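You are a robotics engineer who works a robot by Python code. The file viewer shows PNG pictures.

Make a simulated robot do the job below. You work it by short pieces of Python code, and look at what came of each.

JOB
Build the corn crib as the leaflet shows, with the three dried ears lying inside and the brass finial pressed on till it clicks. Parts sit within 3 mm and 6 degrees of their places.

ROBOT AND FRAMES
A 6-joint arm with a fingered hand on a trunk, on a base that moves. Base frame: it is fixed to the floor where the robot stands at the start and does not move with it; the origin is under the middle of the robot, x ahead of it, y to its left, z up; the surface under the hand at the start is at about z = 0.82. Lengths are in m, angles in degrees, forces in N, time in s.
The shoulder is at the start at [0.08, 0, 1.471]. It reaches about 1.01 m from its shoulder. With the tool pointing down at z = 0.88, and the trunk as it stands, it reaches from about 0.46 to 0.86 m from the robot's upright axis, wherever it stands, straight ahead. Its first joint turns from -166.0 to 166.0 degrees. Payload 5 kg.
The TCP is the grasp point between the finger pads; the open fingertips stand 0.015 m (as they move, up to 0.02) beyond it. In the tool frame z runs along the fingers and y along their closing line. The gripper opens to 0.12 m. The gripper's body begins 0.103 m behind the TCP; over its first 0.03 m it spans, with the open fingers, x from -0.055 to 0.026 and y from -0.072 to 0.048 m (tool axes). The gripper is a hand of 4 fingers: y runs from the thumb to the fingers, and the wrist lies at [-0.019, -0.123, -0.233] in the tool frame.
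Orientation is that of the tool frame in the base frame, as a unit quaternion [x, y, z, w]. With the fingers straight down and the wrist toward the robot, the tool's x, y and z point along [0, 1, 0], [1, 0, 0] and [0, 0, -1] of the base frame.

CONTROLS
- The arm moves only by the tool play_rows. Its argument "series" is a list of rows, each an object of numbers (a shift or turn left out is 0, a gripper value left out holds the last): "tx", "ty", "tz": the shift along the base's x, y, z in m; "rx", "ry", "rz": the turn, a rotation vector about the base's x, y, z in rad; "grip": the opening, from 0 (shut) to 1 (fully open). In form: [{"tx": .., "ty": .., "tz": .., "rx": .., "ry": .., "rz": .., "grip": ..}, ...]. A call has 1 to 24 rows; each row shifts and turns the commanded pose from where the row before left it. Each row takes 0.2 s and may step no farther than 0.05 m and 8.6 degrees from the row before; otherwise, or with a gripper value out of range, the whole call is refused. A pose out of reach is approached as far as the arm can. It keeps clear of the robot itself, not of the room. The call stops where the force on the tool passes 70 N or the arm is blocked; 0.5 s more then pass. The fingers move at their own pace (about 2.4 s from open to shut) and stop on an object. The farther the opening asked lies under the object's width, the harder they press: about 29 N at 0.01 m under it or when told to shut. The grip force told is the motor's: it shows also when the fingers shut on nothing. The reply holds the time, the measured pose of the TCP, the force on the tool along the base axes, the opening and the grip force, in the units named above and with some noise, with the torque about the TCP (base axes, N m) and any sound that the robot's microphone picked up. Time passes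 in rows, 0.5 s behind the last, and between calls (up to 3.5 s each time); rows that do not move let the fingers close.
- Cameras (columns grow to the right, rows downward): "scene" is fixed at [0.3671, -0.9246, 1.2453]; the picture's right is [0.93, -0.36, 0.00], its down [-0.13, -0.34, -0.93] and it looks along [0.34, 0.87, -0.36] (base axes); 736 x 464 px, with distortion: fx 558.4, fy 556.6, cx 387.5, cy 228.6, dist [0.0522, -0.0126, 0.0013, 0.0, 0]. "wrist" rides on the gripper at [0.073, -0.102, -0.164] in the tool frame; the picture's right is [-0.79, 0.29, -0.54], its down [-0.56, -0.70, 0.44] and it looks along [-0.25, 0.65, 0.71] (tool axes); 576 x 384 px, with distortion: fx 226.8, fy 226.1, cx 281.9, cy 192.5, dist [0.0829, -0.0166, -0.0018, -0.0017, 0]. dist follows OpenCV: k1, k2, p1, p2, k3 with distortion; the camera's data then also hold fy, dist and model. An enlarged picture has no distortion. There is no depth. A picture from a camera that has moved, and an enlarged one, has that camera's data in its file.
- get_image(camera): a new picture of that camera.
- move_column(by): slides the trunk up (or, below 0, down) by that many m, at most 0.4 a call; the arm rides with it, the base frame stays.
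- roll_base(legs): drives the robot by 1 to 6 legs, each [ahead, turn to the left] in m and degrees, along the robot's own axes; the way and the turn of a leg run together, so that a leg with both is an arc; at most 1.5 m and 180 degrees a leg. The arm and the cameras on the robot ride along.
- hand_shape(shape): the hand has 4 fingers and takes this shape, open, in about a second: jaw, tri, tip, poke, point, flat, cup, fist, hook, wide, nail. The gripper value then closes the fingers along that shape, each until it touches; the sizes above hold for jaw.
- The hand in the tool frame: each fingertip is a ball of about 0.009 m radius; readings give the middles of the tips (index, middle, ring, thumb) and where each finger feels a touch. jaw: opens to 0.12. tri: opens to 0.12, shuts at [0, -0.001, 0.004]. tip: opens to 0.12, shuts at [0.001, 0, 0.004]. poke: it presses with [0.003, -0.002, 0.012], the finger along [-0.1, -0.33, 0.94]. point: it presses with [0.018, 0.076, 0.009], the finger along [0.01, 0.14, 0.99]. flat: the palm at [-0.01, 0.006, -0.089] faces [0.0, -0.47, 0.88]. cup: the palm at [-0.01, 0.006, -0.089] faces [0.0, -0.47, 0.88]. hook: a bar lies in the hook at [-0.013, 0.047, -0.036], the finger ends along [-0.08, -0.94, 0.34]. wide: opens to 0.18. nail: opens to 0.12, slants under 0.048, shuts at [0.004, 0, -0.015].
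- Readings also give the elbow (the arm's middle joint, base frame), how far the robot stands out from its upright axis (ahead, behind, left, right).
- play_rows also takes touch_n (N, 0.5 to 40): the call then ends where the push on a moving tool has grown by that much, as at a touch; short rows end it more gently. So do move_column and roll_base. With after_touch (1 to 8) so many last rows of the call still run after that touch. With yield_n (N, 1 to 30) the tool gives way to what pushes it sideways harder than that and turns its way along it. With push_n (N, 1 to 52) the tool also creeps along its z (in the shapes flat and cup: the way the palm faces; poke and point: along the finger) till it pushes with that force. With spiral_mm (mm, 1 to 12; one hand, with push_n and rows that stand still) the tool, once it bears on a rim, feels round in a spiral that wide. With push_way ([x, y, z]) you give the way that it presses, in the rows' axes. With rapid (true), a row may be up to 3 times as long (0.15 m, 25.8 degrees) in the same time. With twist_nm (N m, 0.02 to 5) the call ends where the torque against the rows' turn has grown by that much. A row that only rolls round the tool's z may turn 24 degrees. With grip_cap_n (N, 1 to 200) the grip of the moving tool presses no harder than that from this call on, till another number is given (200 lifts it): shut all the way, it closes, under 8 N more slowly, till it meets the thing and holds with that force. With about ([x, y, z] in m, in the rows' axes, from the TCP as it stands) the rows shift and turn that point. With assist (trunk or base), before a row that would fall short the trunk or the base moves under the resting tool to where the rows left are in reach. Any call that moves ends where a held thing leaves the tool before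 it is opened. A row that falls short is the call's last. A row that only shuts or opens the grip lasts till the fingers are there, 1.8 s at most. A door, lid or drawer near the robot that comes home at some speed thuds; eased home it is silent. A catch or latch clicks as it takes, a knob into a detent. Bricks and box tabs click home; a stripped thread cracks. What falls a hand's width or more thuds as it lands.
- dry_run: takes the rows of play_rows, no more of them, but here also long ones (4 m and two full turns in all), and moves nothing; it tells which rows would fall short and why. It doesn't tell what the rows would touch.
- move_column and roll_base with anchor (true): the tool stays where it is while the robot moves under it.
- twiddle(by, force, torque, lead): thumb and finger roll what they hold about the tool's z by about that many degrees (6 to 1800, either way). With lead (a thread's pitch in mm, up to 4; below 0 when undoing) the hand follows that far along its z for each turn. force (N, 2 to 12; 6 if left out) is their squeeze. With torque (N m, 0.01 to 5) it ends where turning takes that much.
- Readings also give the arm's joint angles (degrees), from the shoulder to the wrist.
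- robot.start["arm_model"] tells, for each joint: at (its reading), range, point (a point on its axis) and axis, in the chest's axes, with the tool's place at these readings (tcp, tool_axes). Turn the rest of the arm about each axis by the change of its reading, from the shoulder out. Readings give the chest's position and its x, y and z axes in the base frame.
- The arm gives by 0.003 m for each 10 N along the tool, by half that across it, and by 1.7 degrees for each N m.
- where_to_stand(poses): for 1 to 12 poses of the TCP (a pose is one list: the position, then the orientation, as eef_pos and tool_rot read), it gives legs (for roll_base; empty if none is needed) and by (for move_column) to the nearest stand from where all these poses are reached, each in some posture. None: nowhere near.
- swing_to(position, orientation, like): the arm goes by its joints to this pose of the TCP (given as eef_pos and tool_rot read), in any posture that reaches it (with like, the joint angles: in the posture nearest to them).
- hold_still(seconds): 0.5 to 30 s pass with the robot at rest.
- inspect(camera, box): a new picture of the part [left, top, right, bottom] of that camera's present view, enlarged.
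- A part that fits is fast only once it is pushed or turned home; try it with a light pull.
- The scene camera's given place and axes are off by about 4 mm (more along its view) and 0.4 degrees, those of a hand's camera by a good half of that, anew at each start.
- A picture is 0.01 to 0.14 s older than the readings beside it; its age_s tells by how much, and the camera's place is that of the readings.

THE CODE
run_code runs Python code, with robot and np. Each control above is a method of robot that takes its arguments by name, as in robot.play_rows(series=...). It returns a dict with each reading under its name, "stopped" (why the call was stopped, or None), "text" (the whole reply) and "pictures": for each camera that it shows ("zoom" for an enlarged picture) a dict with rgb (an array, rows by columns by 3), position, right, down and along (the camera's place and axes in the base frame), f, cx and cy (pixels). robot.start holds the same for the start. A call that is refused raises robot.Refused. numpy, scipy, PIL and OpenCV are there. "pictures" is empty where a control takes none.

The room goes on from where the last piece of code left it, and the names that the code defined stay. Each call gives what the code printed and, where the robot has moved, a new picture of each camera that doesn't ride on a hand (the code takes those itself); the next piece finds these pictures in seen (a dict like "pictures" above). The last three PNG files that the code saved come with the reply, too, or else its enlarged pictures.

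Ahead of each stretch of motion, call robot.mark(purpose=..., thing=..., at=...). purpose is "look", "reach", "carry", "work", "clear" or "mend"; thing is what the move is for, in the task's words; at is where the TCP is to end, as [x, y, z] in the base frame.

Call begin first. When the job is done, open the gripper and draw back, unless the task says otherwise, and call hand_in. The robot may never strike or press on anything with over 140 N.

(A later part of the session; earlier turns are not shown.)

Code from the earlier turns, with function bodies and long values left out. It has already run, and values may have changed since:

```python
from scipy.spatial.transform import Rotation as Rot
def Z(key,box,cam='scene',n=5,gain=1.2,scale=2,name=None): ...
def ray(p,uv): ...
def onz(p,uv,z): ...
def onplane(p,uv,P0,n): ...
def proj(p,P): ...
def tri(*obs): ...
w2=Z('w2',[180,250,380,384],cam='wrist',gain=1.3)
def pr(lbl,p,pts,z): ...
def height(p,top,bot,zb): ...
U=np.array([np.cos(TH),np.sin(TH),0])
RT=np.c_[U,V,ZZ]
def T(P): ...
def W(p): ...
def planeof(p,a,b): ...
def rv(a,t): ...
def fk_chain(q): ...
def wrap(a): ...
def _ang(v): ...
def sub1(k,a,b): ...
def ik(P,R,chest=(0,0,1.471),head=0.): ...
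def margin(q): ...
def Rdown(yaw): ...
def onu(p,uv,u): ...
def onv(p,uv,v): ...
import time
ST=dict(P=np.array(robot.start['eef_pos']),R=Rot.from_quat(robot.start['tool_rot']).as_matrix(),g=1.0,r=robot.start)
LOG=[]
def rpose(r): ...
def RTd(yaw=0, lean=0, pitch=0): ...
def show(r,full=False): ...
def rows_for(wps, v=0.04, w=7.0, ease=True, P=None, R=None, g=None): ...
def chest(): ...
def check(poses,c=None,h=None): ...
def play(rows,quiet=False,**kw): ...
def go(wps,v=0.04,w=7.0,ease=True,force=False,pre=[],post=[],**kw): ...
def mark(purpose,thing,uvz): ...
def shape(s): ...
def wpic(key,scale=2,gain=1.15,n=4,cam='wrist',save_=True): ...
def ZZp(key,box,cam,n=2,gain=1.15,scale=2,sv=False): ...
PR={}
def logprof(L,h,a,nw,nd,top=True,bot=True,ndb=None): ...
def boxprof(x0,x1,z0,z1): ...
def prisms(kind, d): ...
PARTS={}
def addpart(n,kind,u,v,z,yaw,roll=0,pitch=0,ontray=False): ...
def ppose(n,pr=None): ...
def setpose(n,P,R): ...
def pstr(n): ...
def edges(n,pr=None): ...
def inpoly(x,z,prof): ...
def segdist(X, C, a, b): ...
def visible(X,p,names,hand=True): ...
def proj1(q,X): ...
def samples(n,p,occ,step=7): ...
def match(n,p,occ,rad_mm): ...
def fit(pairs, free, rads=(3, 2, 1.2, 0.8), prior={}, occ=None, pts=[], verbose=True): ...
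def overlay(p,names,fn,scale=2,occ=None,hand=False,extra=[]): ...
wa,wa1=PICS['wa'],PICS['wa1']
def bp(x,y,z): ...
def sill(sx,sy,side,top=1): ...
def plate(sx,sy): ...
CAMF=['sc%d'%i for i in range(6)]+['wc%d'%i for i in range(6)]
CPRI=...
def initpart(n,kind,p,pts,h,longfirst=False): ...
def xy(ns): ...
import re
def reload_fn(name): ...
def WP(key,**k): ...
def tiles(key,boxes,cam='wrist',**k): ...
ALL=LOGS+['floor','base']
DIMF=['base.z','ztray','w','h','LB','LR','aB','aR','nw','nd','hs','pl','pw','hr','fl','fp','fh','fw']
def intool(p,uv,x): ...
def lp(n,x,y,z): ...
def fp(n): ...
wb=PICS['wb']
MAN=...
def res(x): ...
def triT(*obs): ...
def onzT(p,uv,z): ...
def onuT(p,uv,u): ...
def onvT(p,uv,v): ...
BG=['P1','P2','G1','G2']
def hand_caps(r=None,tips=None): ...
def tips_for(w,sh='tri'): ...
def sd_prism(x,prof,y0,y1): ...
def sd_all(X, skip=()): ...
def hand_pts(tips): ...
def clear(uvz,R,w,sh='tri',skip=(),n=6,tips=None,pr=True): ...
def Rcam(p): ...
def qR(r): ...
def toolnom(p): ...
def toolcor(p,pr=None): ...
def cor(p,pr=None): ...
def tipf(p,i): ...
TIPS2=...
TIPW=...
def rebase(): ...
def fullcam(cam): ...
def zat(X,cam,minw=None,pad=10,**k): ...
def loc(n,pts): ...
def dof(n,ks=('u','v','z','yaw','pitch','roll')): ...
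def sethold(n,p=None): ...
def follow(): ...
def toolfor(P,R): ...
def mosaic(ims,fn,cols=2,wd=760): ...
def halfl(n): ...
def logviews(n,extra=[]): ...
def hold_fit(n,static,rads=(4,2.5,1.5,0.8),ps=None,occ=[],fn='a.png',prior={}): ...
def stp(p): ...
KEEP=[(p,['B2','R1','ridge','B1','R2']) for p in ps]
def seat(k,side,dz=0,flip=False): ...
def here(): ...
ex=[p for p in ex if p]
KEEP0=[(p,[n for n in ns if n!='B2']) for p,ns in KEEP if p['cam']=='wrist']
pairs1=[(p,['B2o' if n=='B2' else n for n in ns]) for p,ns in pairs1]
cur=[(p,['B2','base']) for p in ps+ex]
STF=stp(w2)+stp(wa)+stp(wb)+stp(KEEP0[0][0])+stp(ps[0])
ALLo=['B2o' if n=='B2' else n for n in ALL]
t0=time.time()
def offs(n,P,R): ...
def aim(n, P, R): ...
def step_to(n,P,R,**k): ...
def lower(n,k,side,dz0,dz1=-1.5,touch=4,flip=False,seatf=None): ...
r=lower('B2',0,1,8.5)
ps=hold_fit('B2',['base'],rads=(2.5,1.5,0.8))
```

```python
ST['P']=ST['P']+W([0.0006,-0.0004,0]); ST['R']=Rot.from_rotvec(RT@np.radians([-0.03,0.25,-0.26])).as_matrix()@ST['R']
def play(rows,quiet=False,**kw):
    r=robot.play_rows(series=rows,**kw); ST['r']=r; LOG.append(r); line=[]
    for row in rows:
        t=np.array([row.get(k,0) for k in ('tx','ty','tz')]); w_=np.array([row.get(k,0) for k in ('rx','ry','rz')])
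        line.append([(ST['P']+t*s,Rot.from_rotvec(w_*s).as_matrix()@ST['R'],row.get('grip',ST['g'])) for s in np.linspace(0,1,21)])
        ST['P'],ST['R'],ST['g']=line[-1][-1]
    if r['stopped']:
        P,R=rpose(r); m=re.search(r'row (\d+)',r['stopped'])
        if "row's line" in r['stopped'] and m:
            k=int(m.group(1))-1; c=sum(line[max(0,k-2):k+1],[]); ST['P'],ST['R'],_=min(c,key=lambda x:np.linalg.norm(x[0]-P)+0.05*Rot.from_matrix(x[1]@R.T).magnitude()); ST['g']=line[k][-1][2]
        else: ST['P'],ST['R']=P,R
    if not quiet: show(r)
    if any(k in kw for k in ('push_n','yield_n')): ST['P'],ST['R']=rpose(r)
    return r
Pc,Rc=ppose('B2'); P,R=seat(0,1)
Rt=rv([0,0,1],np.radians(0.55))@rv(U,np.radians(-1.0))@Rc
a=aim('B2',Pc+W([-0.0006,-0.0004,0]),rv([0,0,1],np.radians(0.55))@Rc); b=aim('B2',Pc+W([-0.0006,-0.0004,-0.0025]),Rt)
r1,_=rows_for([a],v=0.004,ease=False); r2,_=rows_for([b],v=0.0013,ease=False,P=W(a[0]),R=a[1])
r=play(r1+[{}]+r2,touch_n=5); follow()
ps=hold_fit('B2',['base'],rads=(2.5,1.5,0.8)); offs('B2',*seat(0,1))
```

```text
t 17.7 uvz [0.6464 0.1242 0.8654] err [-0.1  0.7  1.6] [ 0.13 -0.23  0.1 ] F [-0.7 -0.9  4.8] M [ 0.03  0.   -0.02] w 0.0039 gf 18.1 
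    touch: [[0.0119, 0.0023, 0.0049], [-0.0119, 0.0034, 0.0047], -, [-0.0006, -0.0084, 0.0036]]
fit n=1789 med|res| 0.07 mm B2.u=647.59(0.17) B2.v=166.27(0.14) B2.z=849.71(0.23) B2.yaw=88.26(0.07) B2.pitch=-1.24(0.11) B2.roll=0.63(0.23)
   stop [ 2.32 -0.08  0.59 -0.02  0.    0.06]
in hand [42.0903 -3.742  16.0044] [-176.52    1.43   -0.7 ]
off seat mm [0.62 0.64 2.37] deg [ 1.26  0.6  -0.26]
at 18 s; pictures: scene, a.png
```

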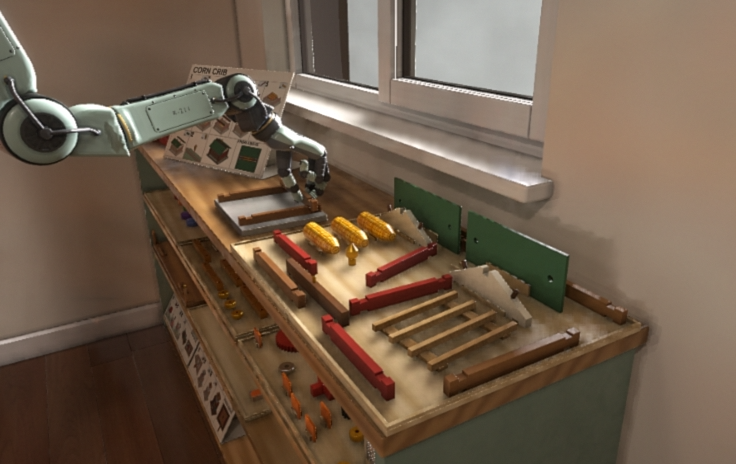

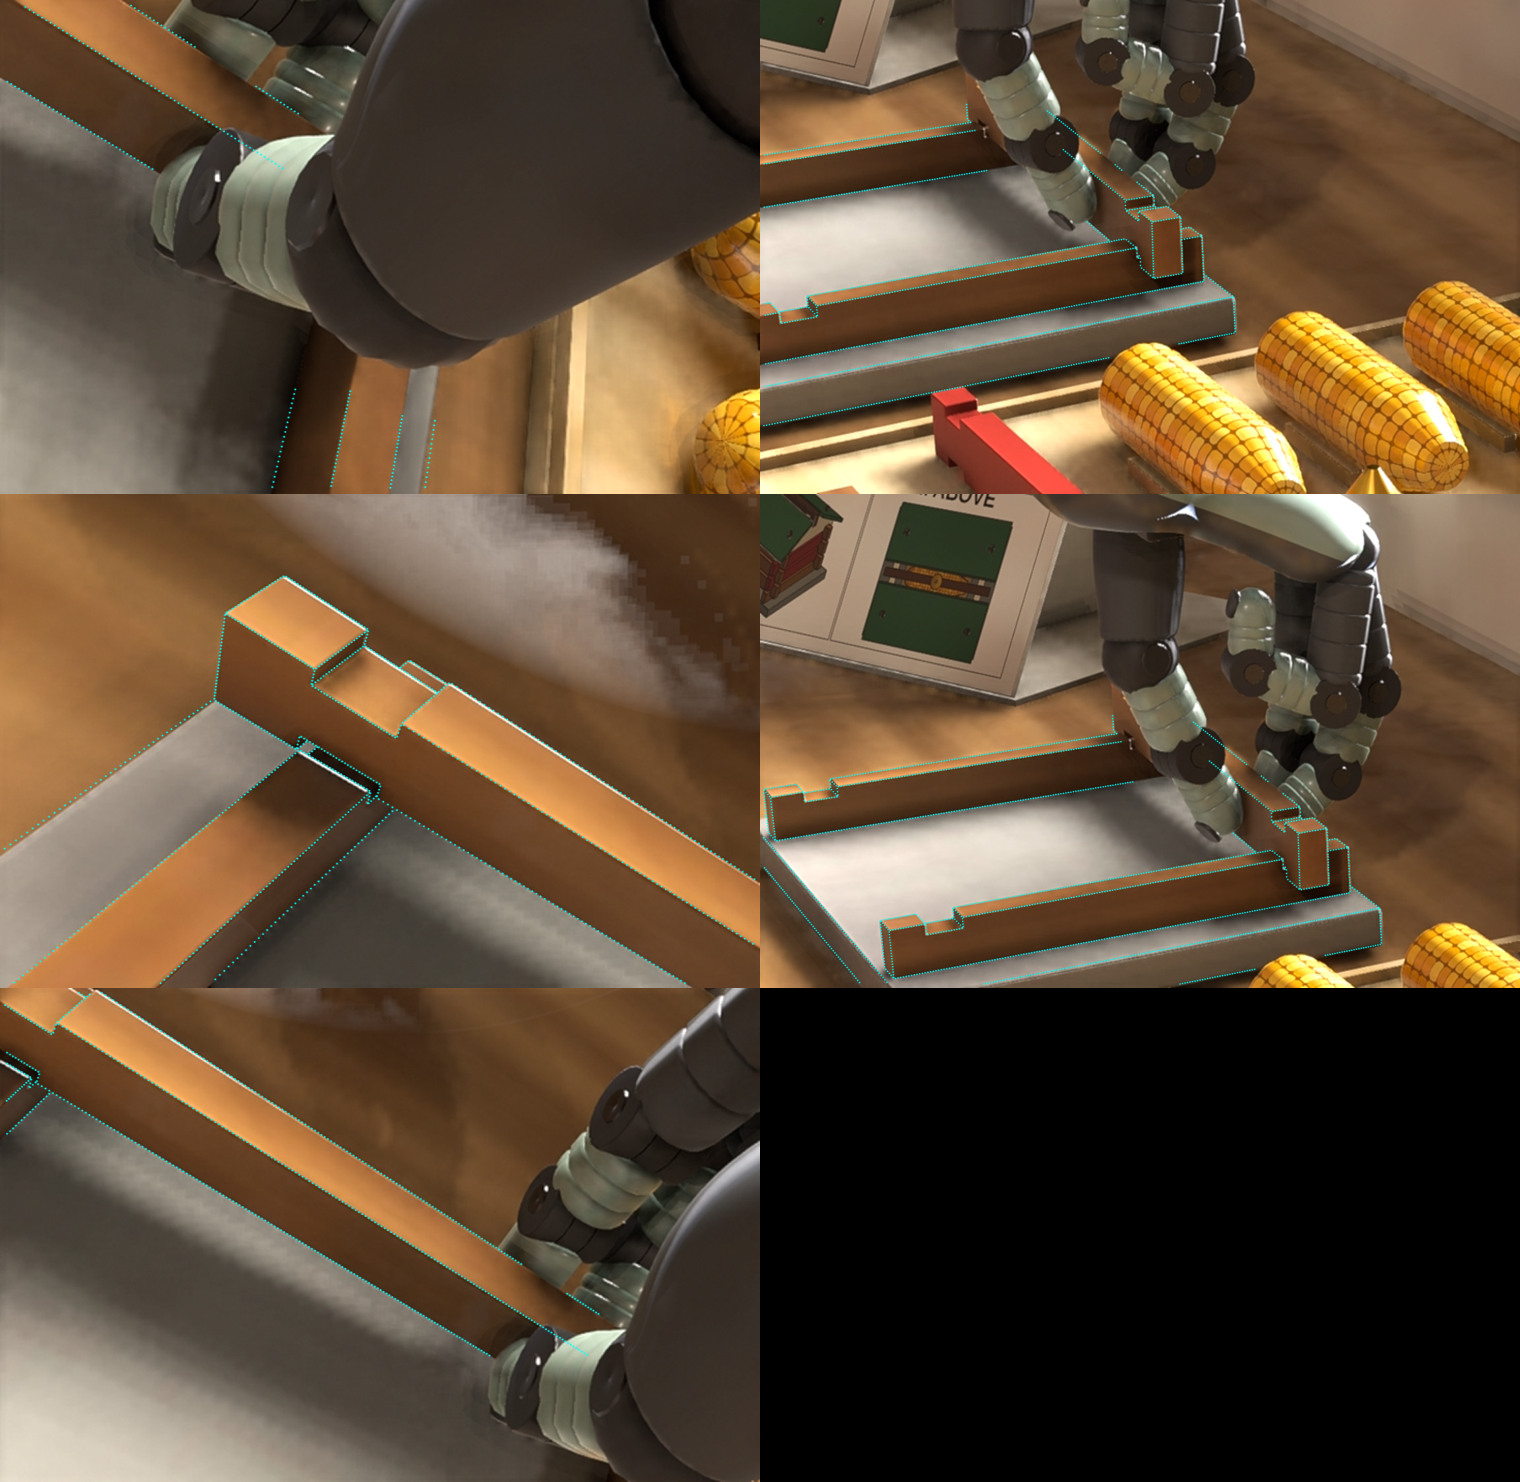

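```python
Pc,Rc=ppose('B2')
a=aim('B2',Pc+W([-0.0010,-0.0004,0.0022]),rv([0,0,1],np.radians(0.4))@rv(U,np.radians(0.8))@Rc)
r=go([a],v=0.0015,ease=False); follow()
ps=hold_fit('B2',['base'],rads=(2.5,1.5,0.8)); offs('B2',*seat(0,1))
```

```text
t 18.3 uvz [0.6462 0.1244 0.8643] err [ 0.4  1.4 -1.1] [ 0.32 -0.01  0.05] F [1.4 1.3 0.8] M [-0.02 -0.03 -0.01] w 0.0039 gf 17.8 
    touch: [[0.0112, 0.0026, 0.0052], [-0.0119, 0.0032, 0.0041], -, [0.0003, -0.0094, 0.0038]]
fit n=1697 med|res| 0.09 mm B2.u=646.95(0.17) B2.v=165.77(0.14) B2.z=846.24(0.24) B2.yaw=88.65(0.07) B2.pitch=-1.17(0.12) B2.roll=0.96(0.25)
   stop [ 0.61 -1.49  0.91  0.13  0.02 -0.17]
in hand [42.5818 -2.4847 19.5298] [-176.41    0.33   -0.96]
off seat mm [-0.02  0.14 -1.09] deg [1.19 0.93 0.13]
at 18 s; pictures: scene, a.png
```

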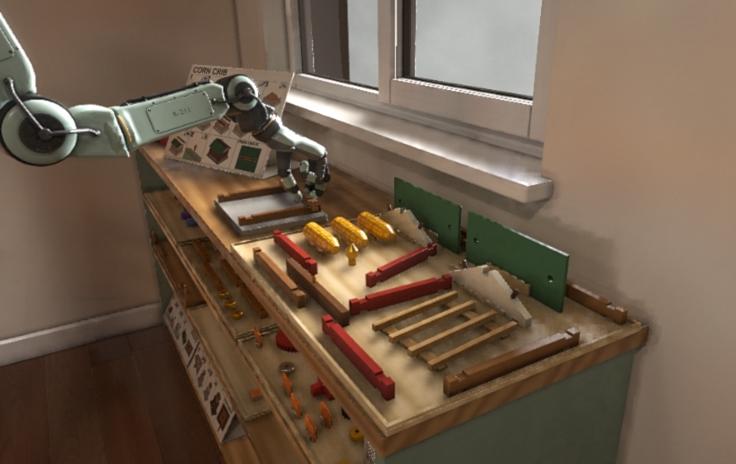

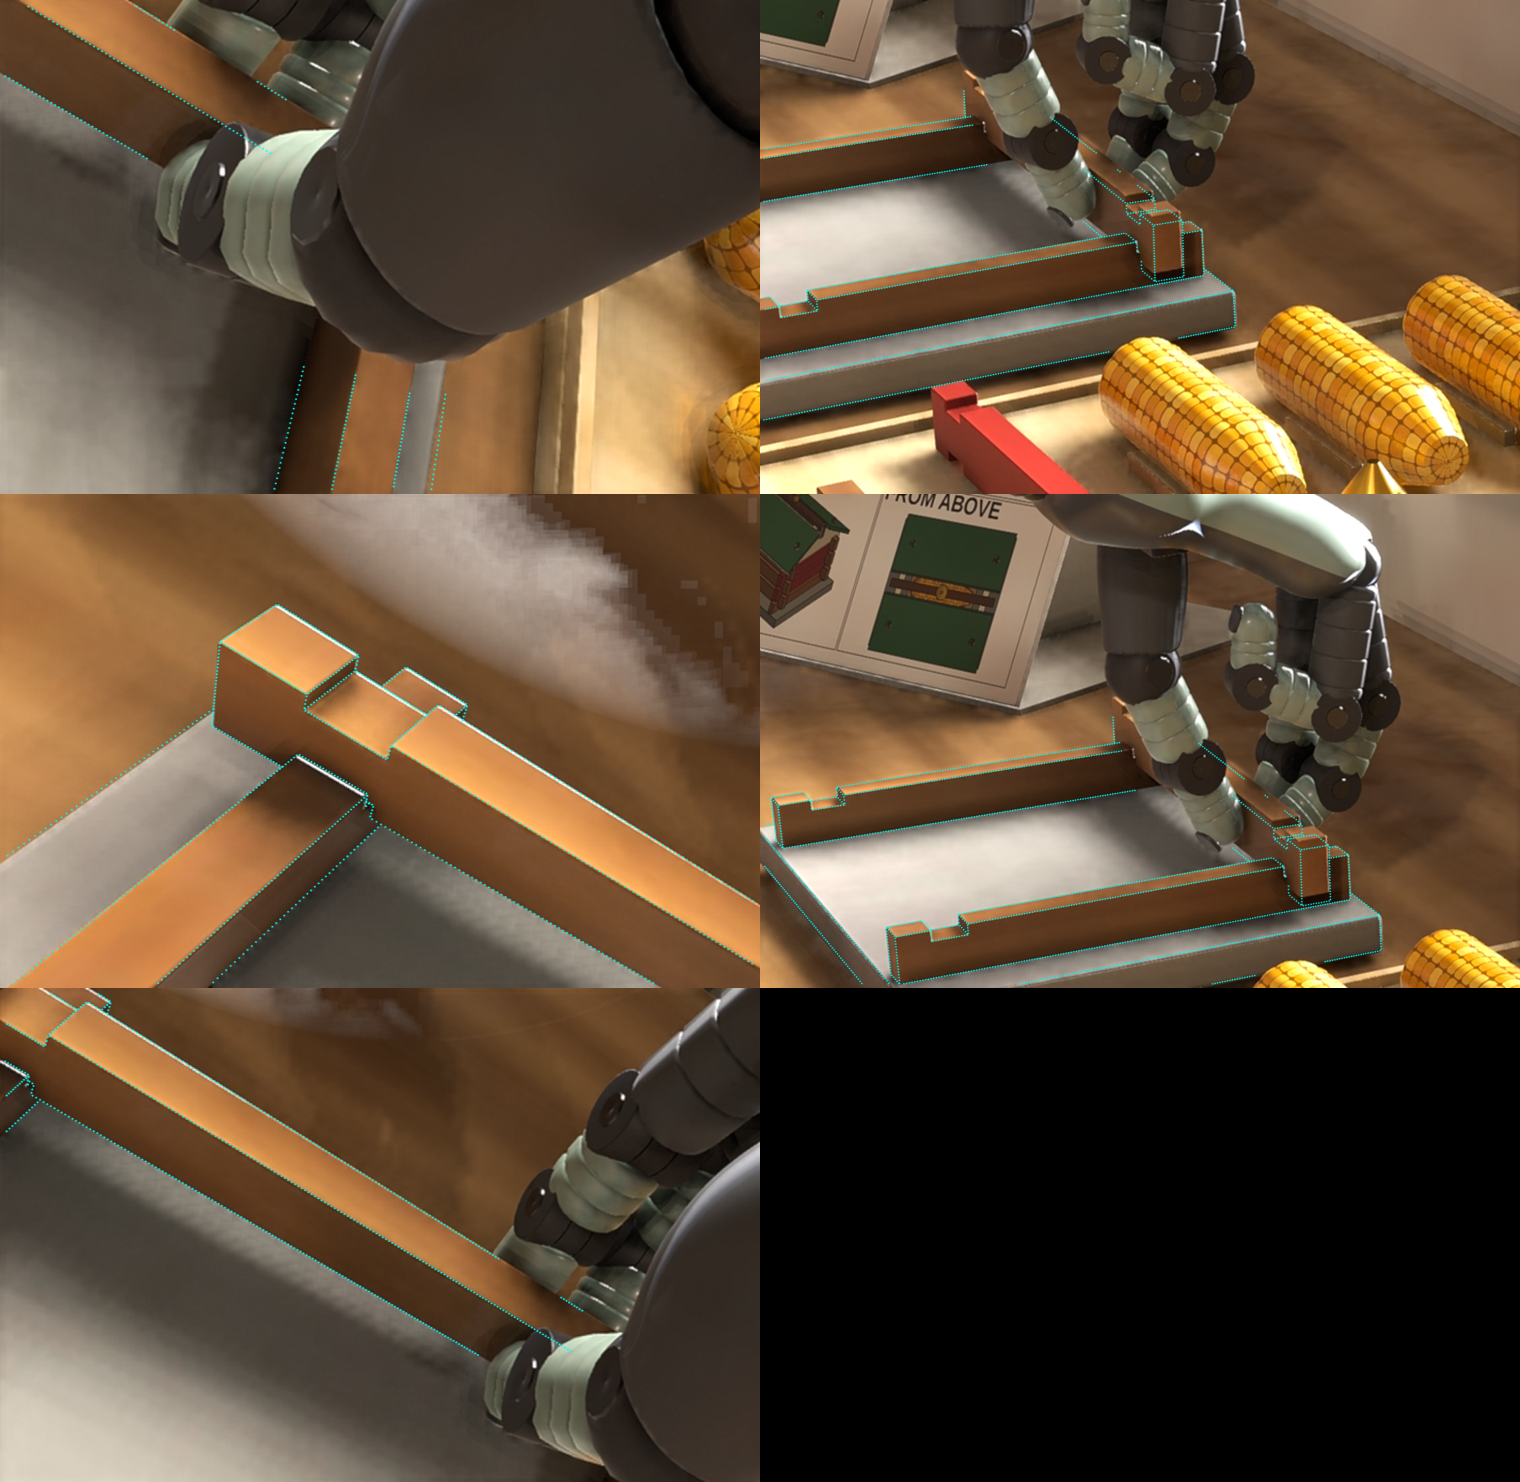

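```python
setpose('B2',*seat(0,1))
for k in stp(ps[0]): PR[k]=0.
ps=hold_fit('B2',['base'],rads=(2.5,1.5,0.8),ps=ps); offs('B2',*seat(0,1))
```

```text
fit n=1768 med|res| 0.07 mm B2.u=646.64(0.16) B2.v=165.32(0.14) B2.z=848.21(0.22) B2.yaw=88.57(0.06) B2.pitch=-0.30(0.10) B2.roll=0.61(0.23)
   stop [ 1.68 -1.24  0.91 -0.06  0.03  0.08]
in hand [41.9287 -3.5445 17.3671] [-176.77   -0.36   -0.66]
off seat mm [-0.33 -0.31  0.88] deg [0.32 0.61 0.04]
at 18 s; pictures: a.png
```

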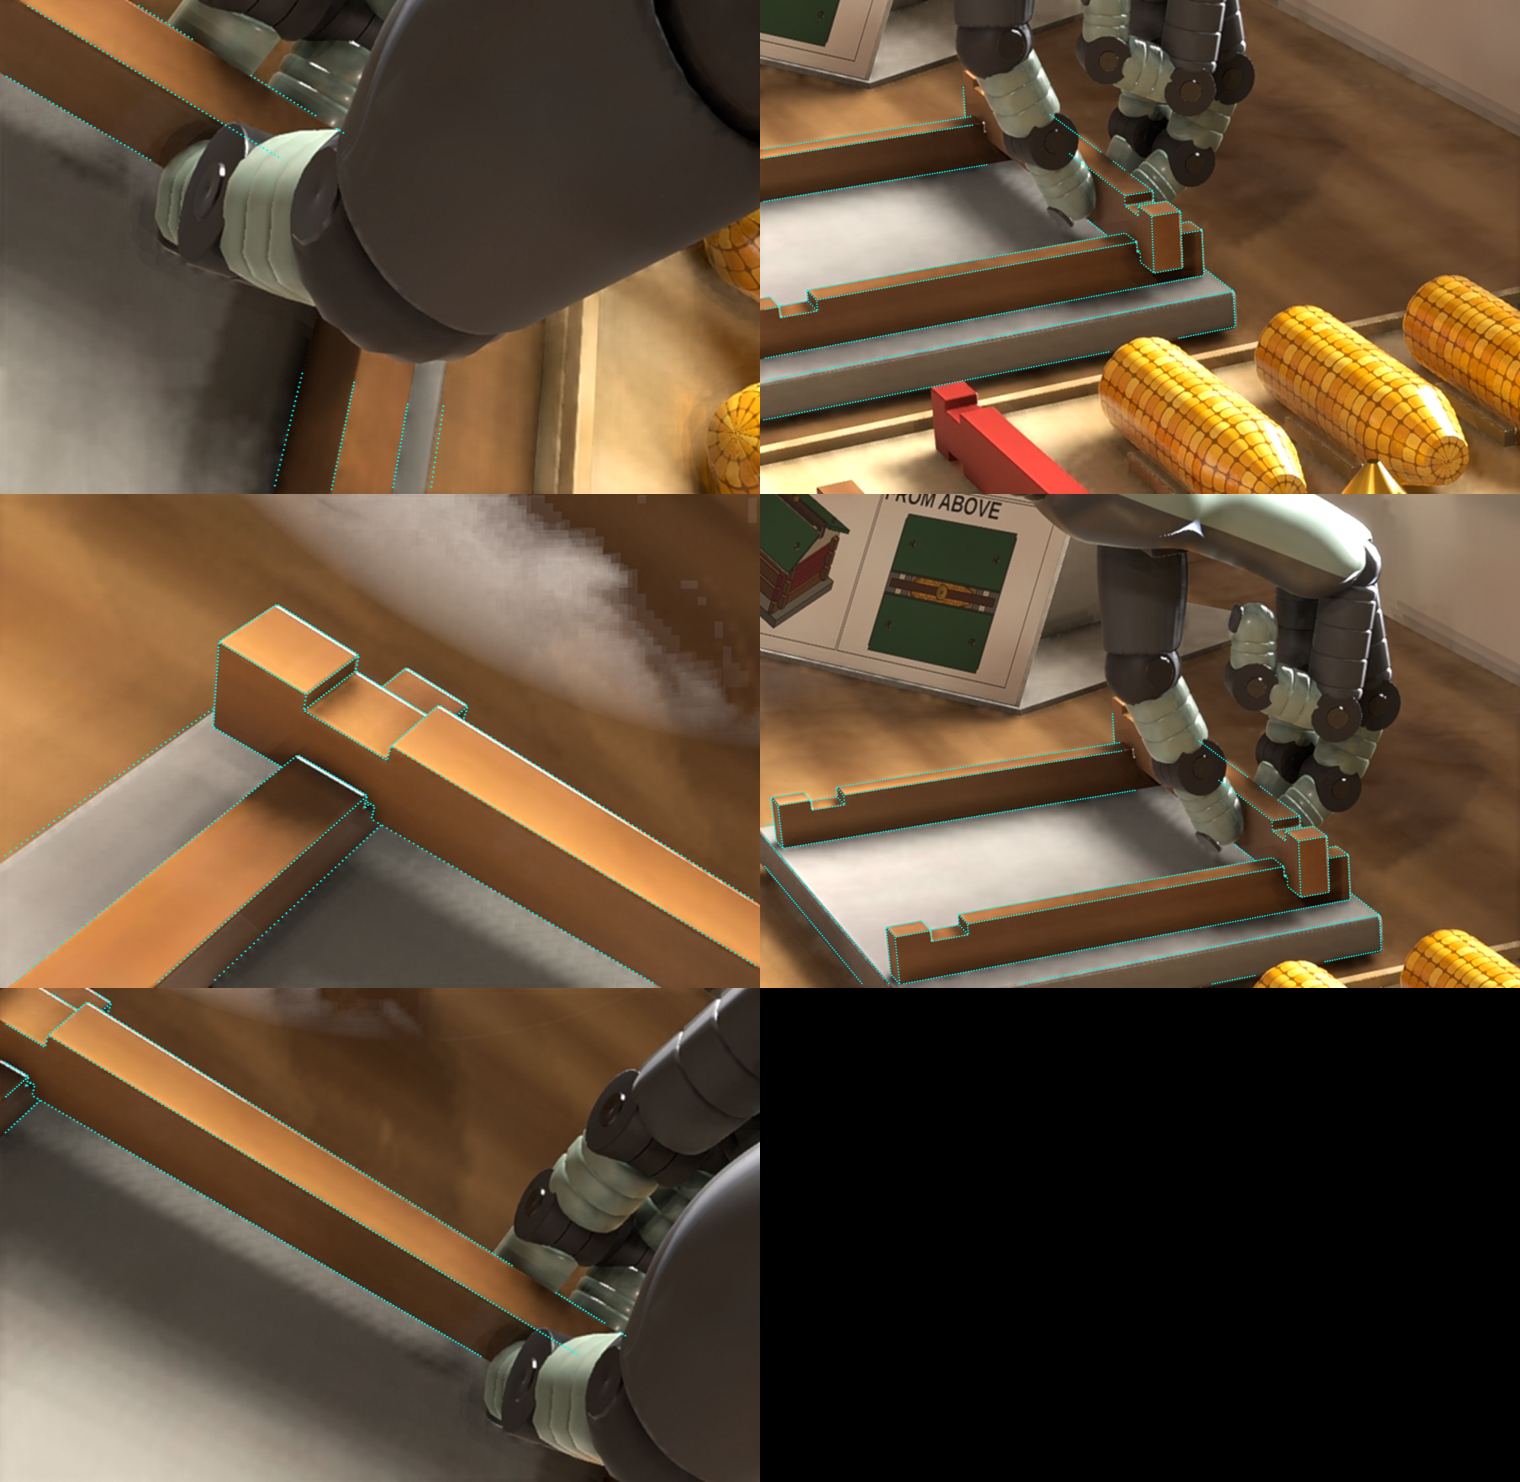

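```python
def G(w): return dict(grip=float(w/0.12))
def release_go(w,wps,**k):
    ST['g']=w/0.12; return go(wps,pre=[G(w)],**k)
h=here(); mark('clear','first brown log',h+[0,0,0.03])
g=np.array([0.4721+0.002,-0.120,0.8485])
r=release_go(0.024,[(h+[0,0,0.028],None)],v=0.02); 
mark('reach','second brown log',g)
r=go([(h+[-0.03,-0.04,0.05],None),(g+[0.01,0.03,0.05],RTd(0)),(g+[0,0,0.022],RTd(0))])
setpose('B2',*seat(0,1)); del PARTS['B2o']
def scene_check(ns,free,fn='b.png',occ=[],rads=(2.5,1.5,0.8),box=None):
    X=np.vstack([np.vstack(edges(n)) for n in ns]); p=zat(X,'scene',pad=6) if box is None else ZZp('sc',box,'scene')
    fit([(p,ns)],free,rads=rads,occ=occ,prior={k:(PR[k],3) for k in free}); overlay(p,ns,fn,occ=occ); return p
scene_check(['B2','base'],dof('B2',('u','z','yaw','pitch'))); offs('B2',*seat(0,1))
def pre_look(ns,Xs,fn='a.png',free=[],rads=(3,2,1.2,0.8)):
    ps=[p for p in [zat(X,'wrist',minw=180) for X in Xs] if p]; sk=stp(ps[0])
    fit([(p,ns) for p in ps],sk+free,rads=rads,prior={**{k:CPRI[k] for k in sk},**{k:(PR[k],1.5) for k in free}}); P,R=toolcor(ps[0])
    print('   stop',np.round([PR[k] for k in sk],2),'true-cmd',np.round(T(P-ST['P'])*1000,2),np.round(np.degrees(T(Rot.from_matrix(R@ST['R'].T).as_rotvec())),2)); mosaic([overlay(p,ns,None) for p in ps],fn); return ps
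ps=pre_look(['B1','R1','ridge'],[loc('B1',[[105,0,0],[20,0,20]]),loc('R1',[[88,0,0],[0,0,20]]),loc('B1',[[-105,0,0],[0,0,20]]),loc('base',[[-90,-112,0],[80,-112,20]])])
WP('wd');
```

```text
t 20.5 uvz [0.6461 0.1228 0.8943] err [ 0.4 -0.1  0.9] [0.16 0.01 0.2 ] F [-1.2  0.3 -0.6] M [-0.01  0.02 -0.01] w 0.0243 gf 0.0 
t 22.9 uvz [ 0.4729 -0.1208  0.8711] err [-1.2 -0.8  0.6] [ 0.15 -0.17  0.07] F [ 0.1 -0.   0.6] M [-0.   -0.02  0.01] w 0.0243 gf 0.0 
fit n=272 med|res| 0.18 mm B2.u=647.57(0.24) B2.z=847.75(0.13) B2.yaw=88.21(0.15) B2.pitch=-0.05(0.07)
off seat mm [0.59 0.   0.41] deg [ 0.05 -0.   -0.32]
fit n=586 med|res| 0.18 mm 
   stop [-0.21  0.34 -0.97  0.05  0.02  0.06] true-cmd [-1.36 -0.47 -0.37] [ 0.23 -0.13  0.13]
at 23 s; pictures: scene, b.png, a.png, wd.png
```

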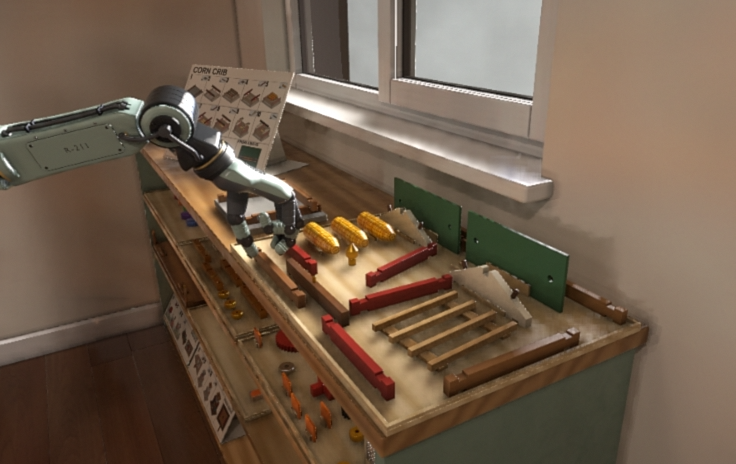

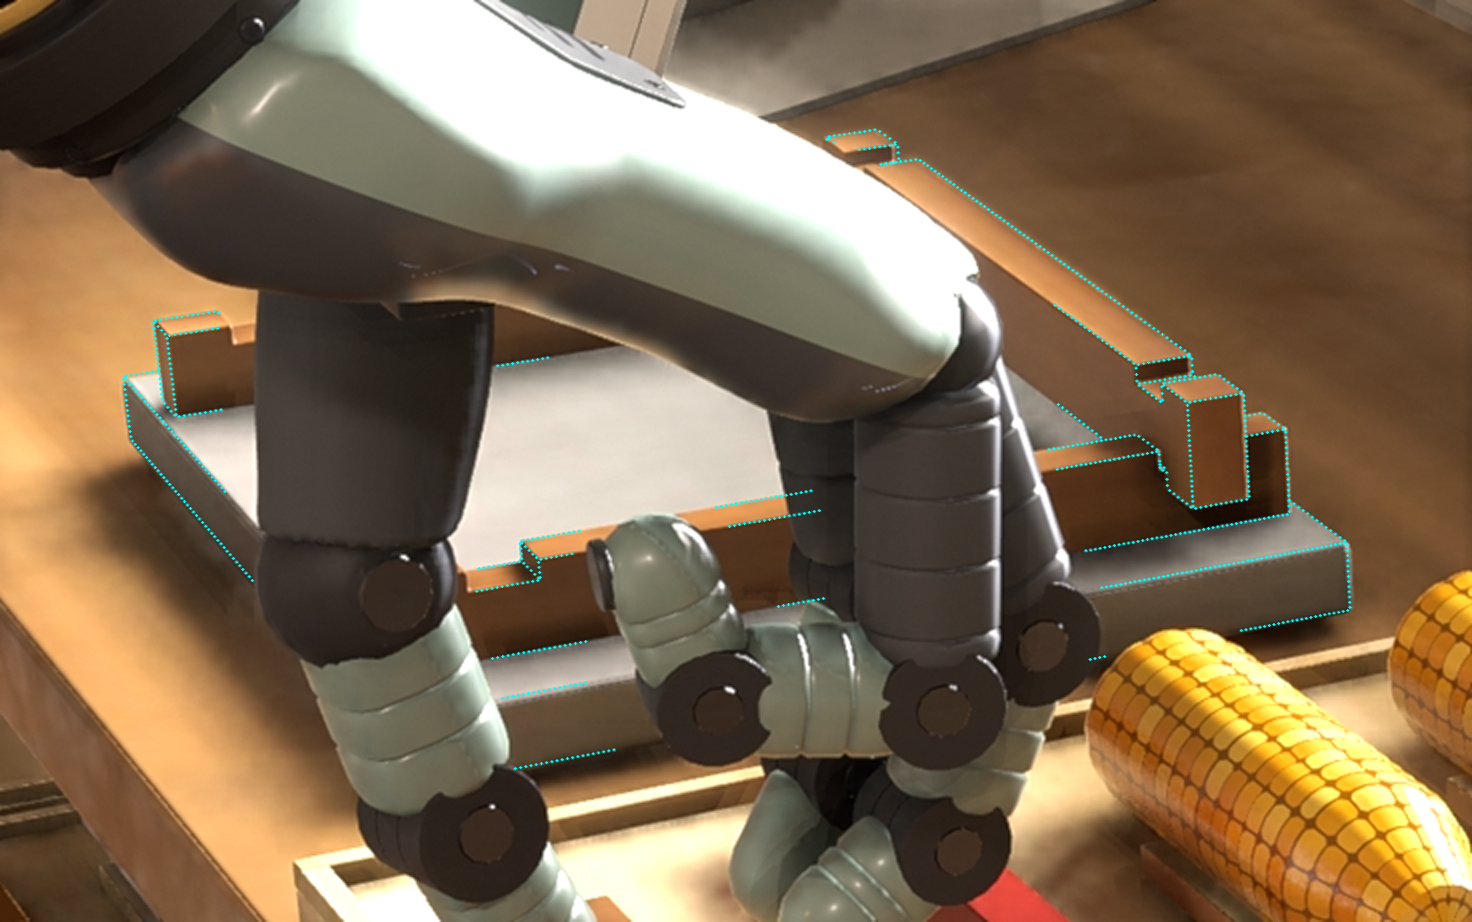

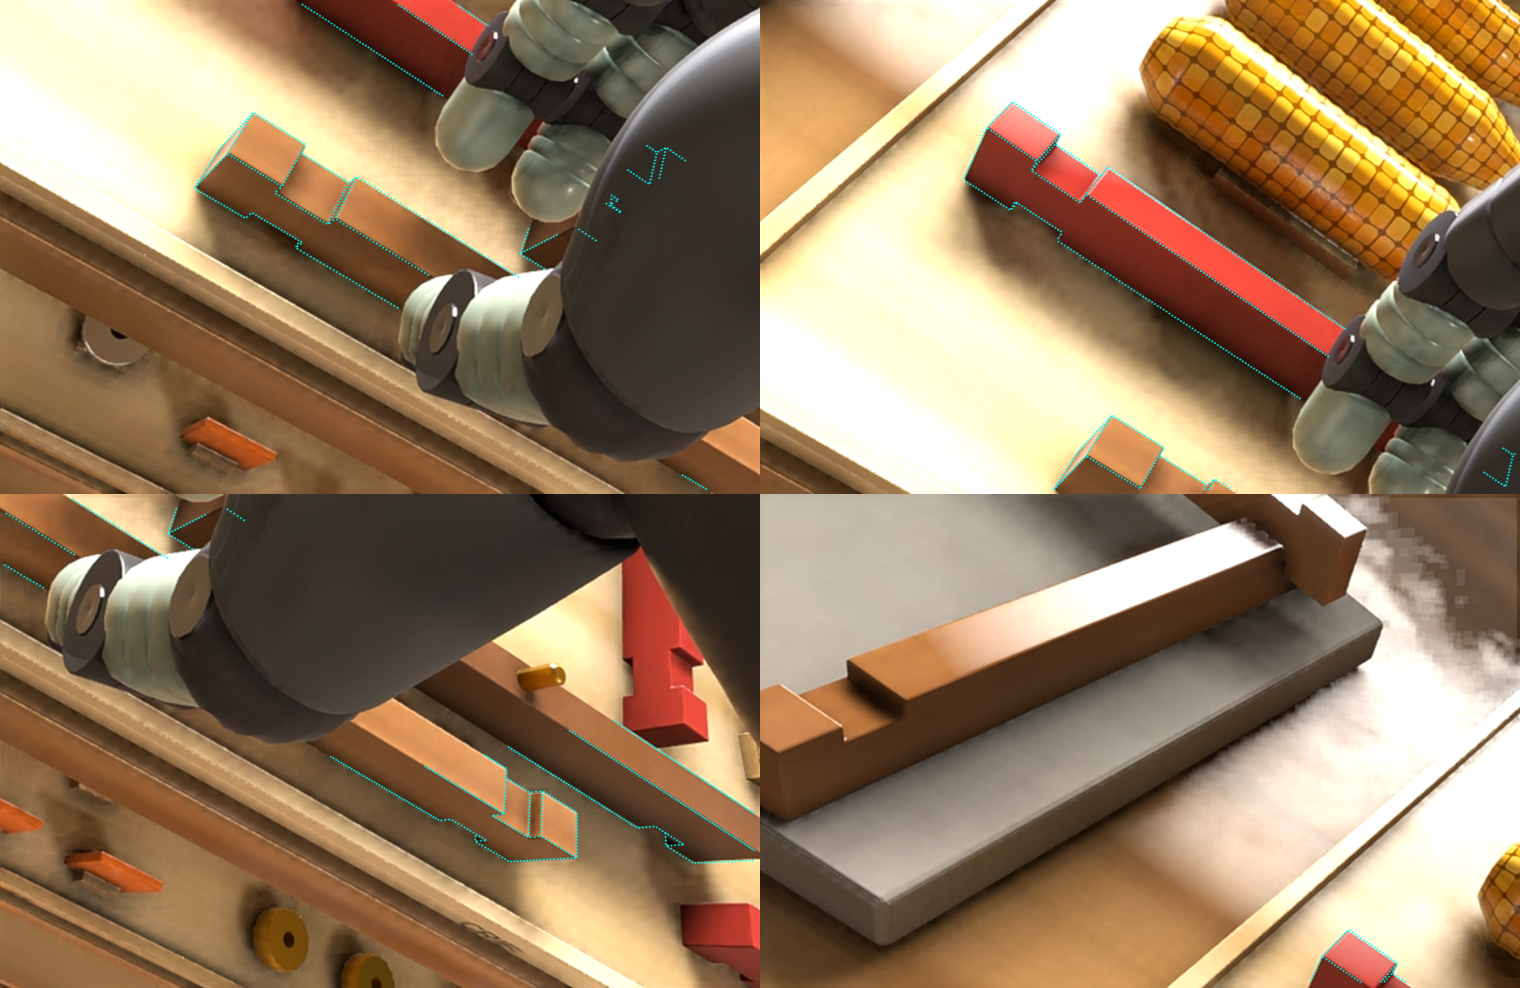

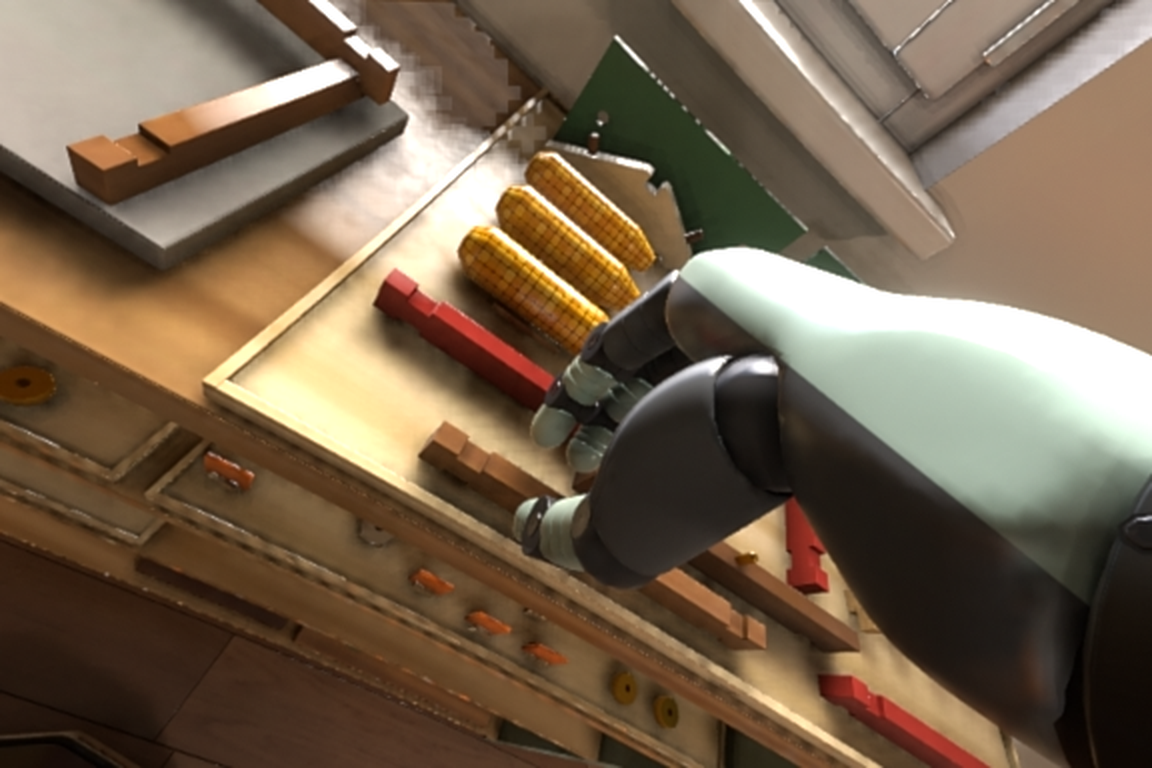

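```python
pb=ZZp('rb',[0,300,126,384],'wrist',gain=2.5,sv=True)
for uv in [(0,620),(330,615),(590,765)]:
    print([np.round(onz(cor(pb),uv,z),3) for z in (0.0,0.15,0.3)])
def grab(g,R=None,cap=18,v=0.02):
    r=go([(g,R)],v=v,post=[dict(grip=0.0),{}],grip_cap_n=cap); return r
r=grab(g+[0.001,0,0.0003]); print(r['fingertips'])
def init_grip(n):
    # shift the part sideways to the middle of the touches
    r=ST['r']; t=np.array(r['fingertips']); P,R=rpose(r); y=((t[0,1]+t[1,1])/2+t[3,1])/2; Pc,Rc=ppose(n); d=y-(R.T@(Pc-P))[1]; setpose(n,Pc+R[:,1]*d,Rc); print('pushed',round(d*1000,1))
init_grip('B1'); ps=hold_fit('B1',['R1','ridge'])
```

```text
[array([0.237, 0.15 , 0.   ]), array([0.256, 0.13 , 0.15 ]), array([0.276, 0.11 , 0.3  ])]
[array([0.272, 0.085, 0.   ]), array([0.286, 0.075, 0.15 ]), array([0.301, 0.064, 0.3  ])]
[array([ 0.275, -0.003,  0.   ]), array([ 0.289, -0.   ,  0.15 ]), array([0.303, 0.002, 0.3  ])]
t 25.7 uvz [ 0.4754 -0.1202  0.8469] err [ 0.3 -0.2 -1.9] [ 0.07 -0.09  0.07] F [ 0.4 -0.3 -0.2] M [ 0.03 -0.    0.05] w 0.005 gf 17.9 
    touch: [[0.0124, 0.0053, 0.005], [-0.0108, 0.0058, 0.0058], -, [-0.0001, -0.007, 0.0045]]
[[0.0125, 0.0117, 0.0043], [-0.0107, 0.0104, 0.0046], [-0.0332, -0.0063, -0.0743], [0.0, -0.0136, 0.0034]]
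pushed 2.1
fit n=1492 med|res| 0.09 mm B1.u=472.88(0.11) B1.v=-171.86(0.17) B1.z=828.10(0.13) B1.yaw=89.34(0.05) B1.pitch=-0.12(0.06) B1.roll=1.96(0.17)
   stop [-0.43 -0.52  0.9   0.03  0.05 -0.11]
in hand [-51.1674  -2.1528  19.5949] [-177.96    0.01    0.72]
at 26 s; pictures: scene, rb.png, a.png
```

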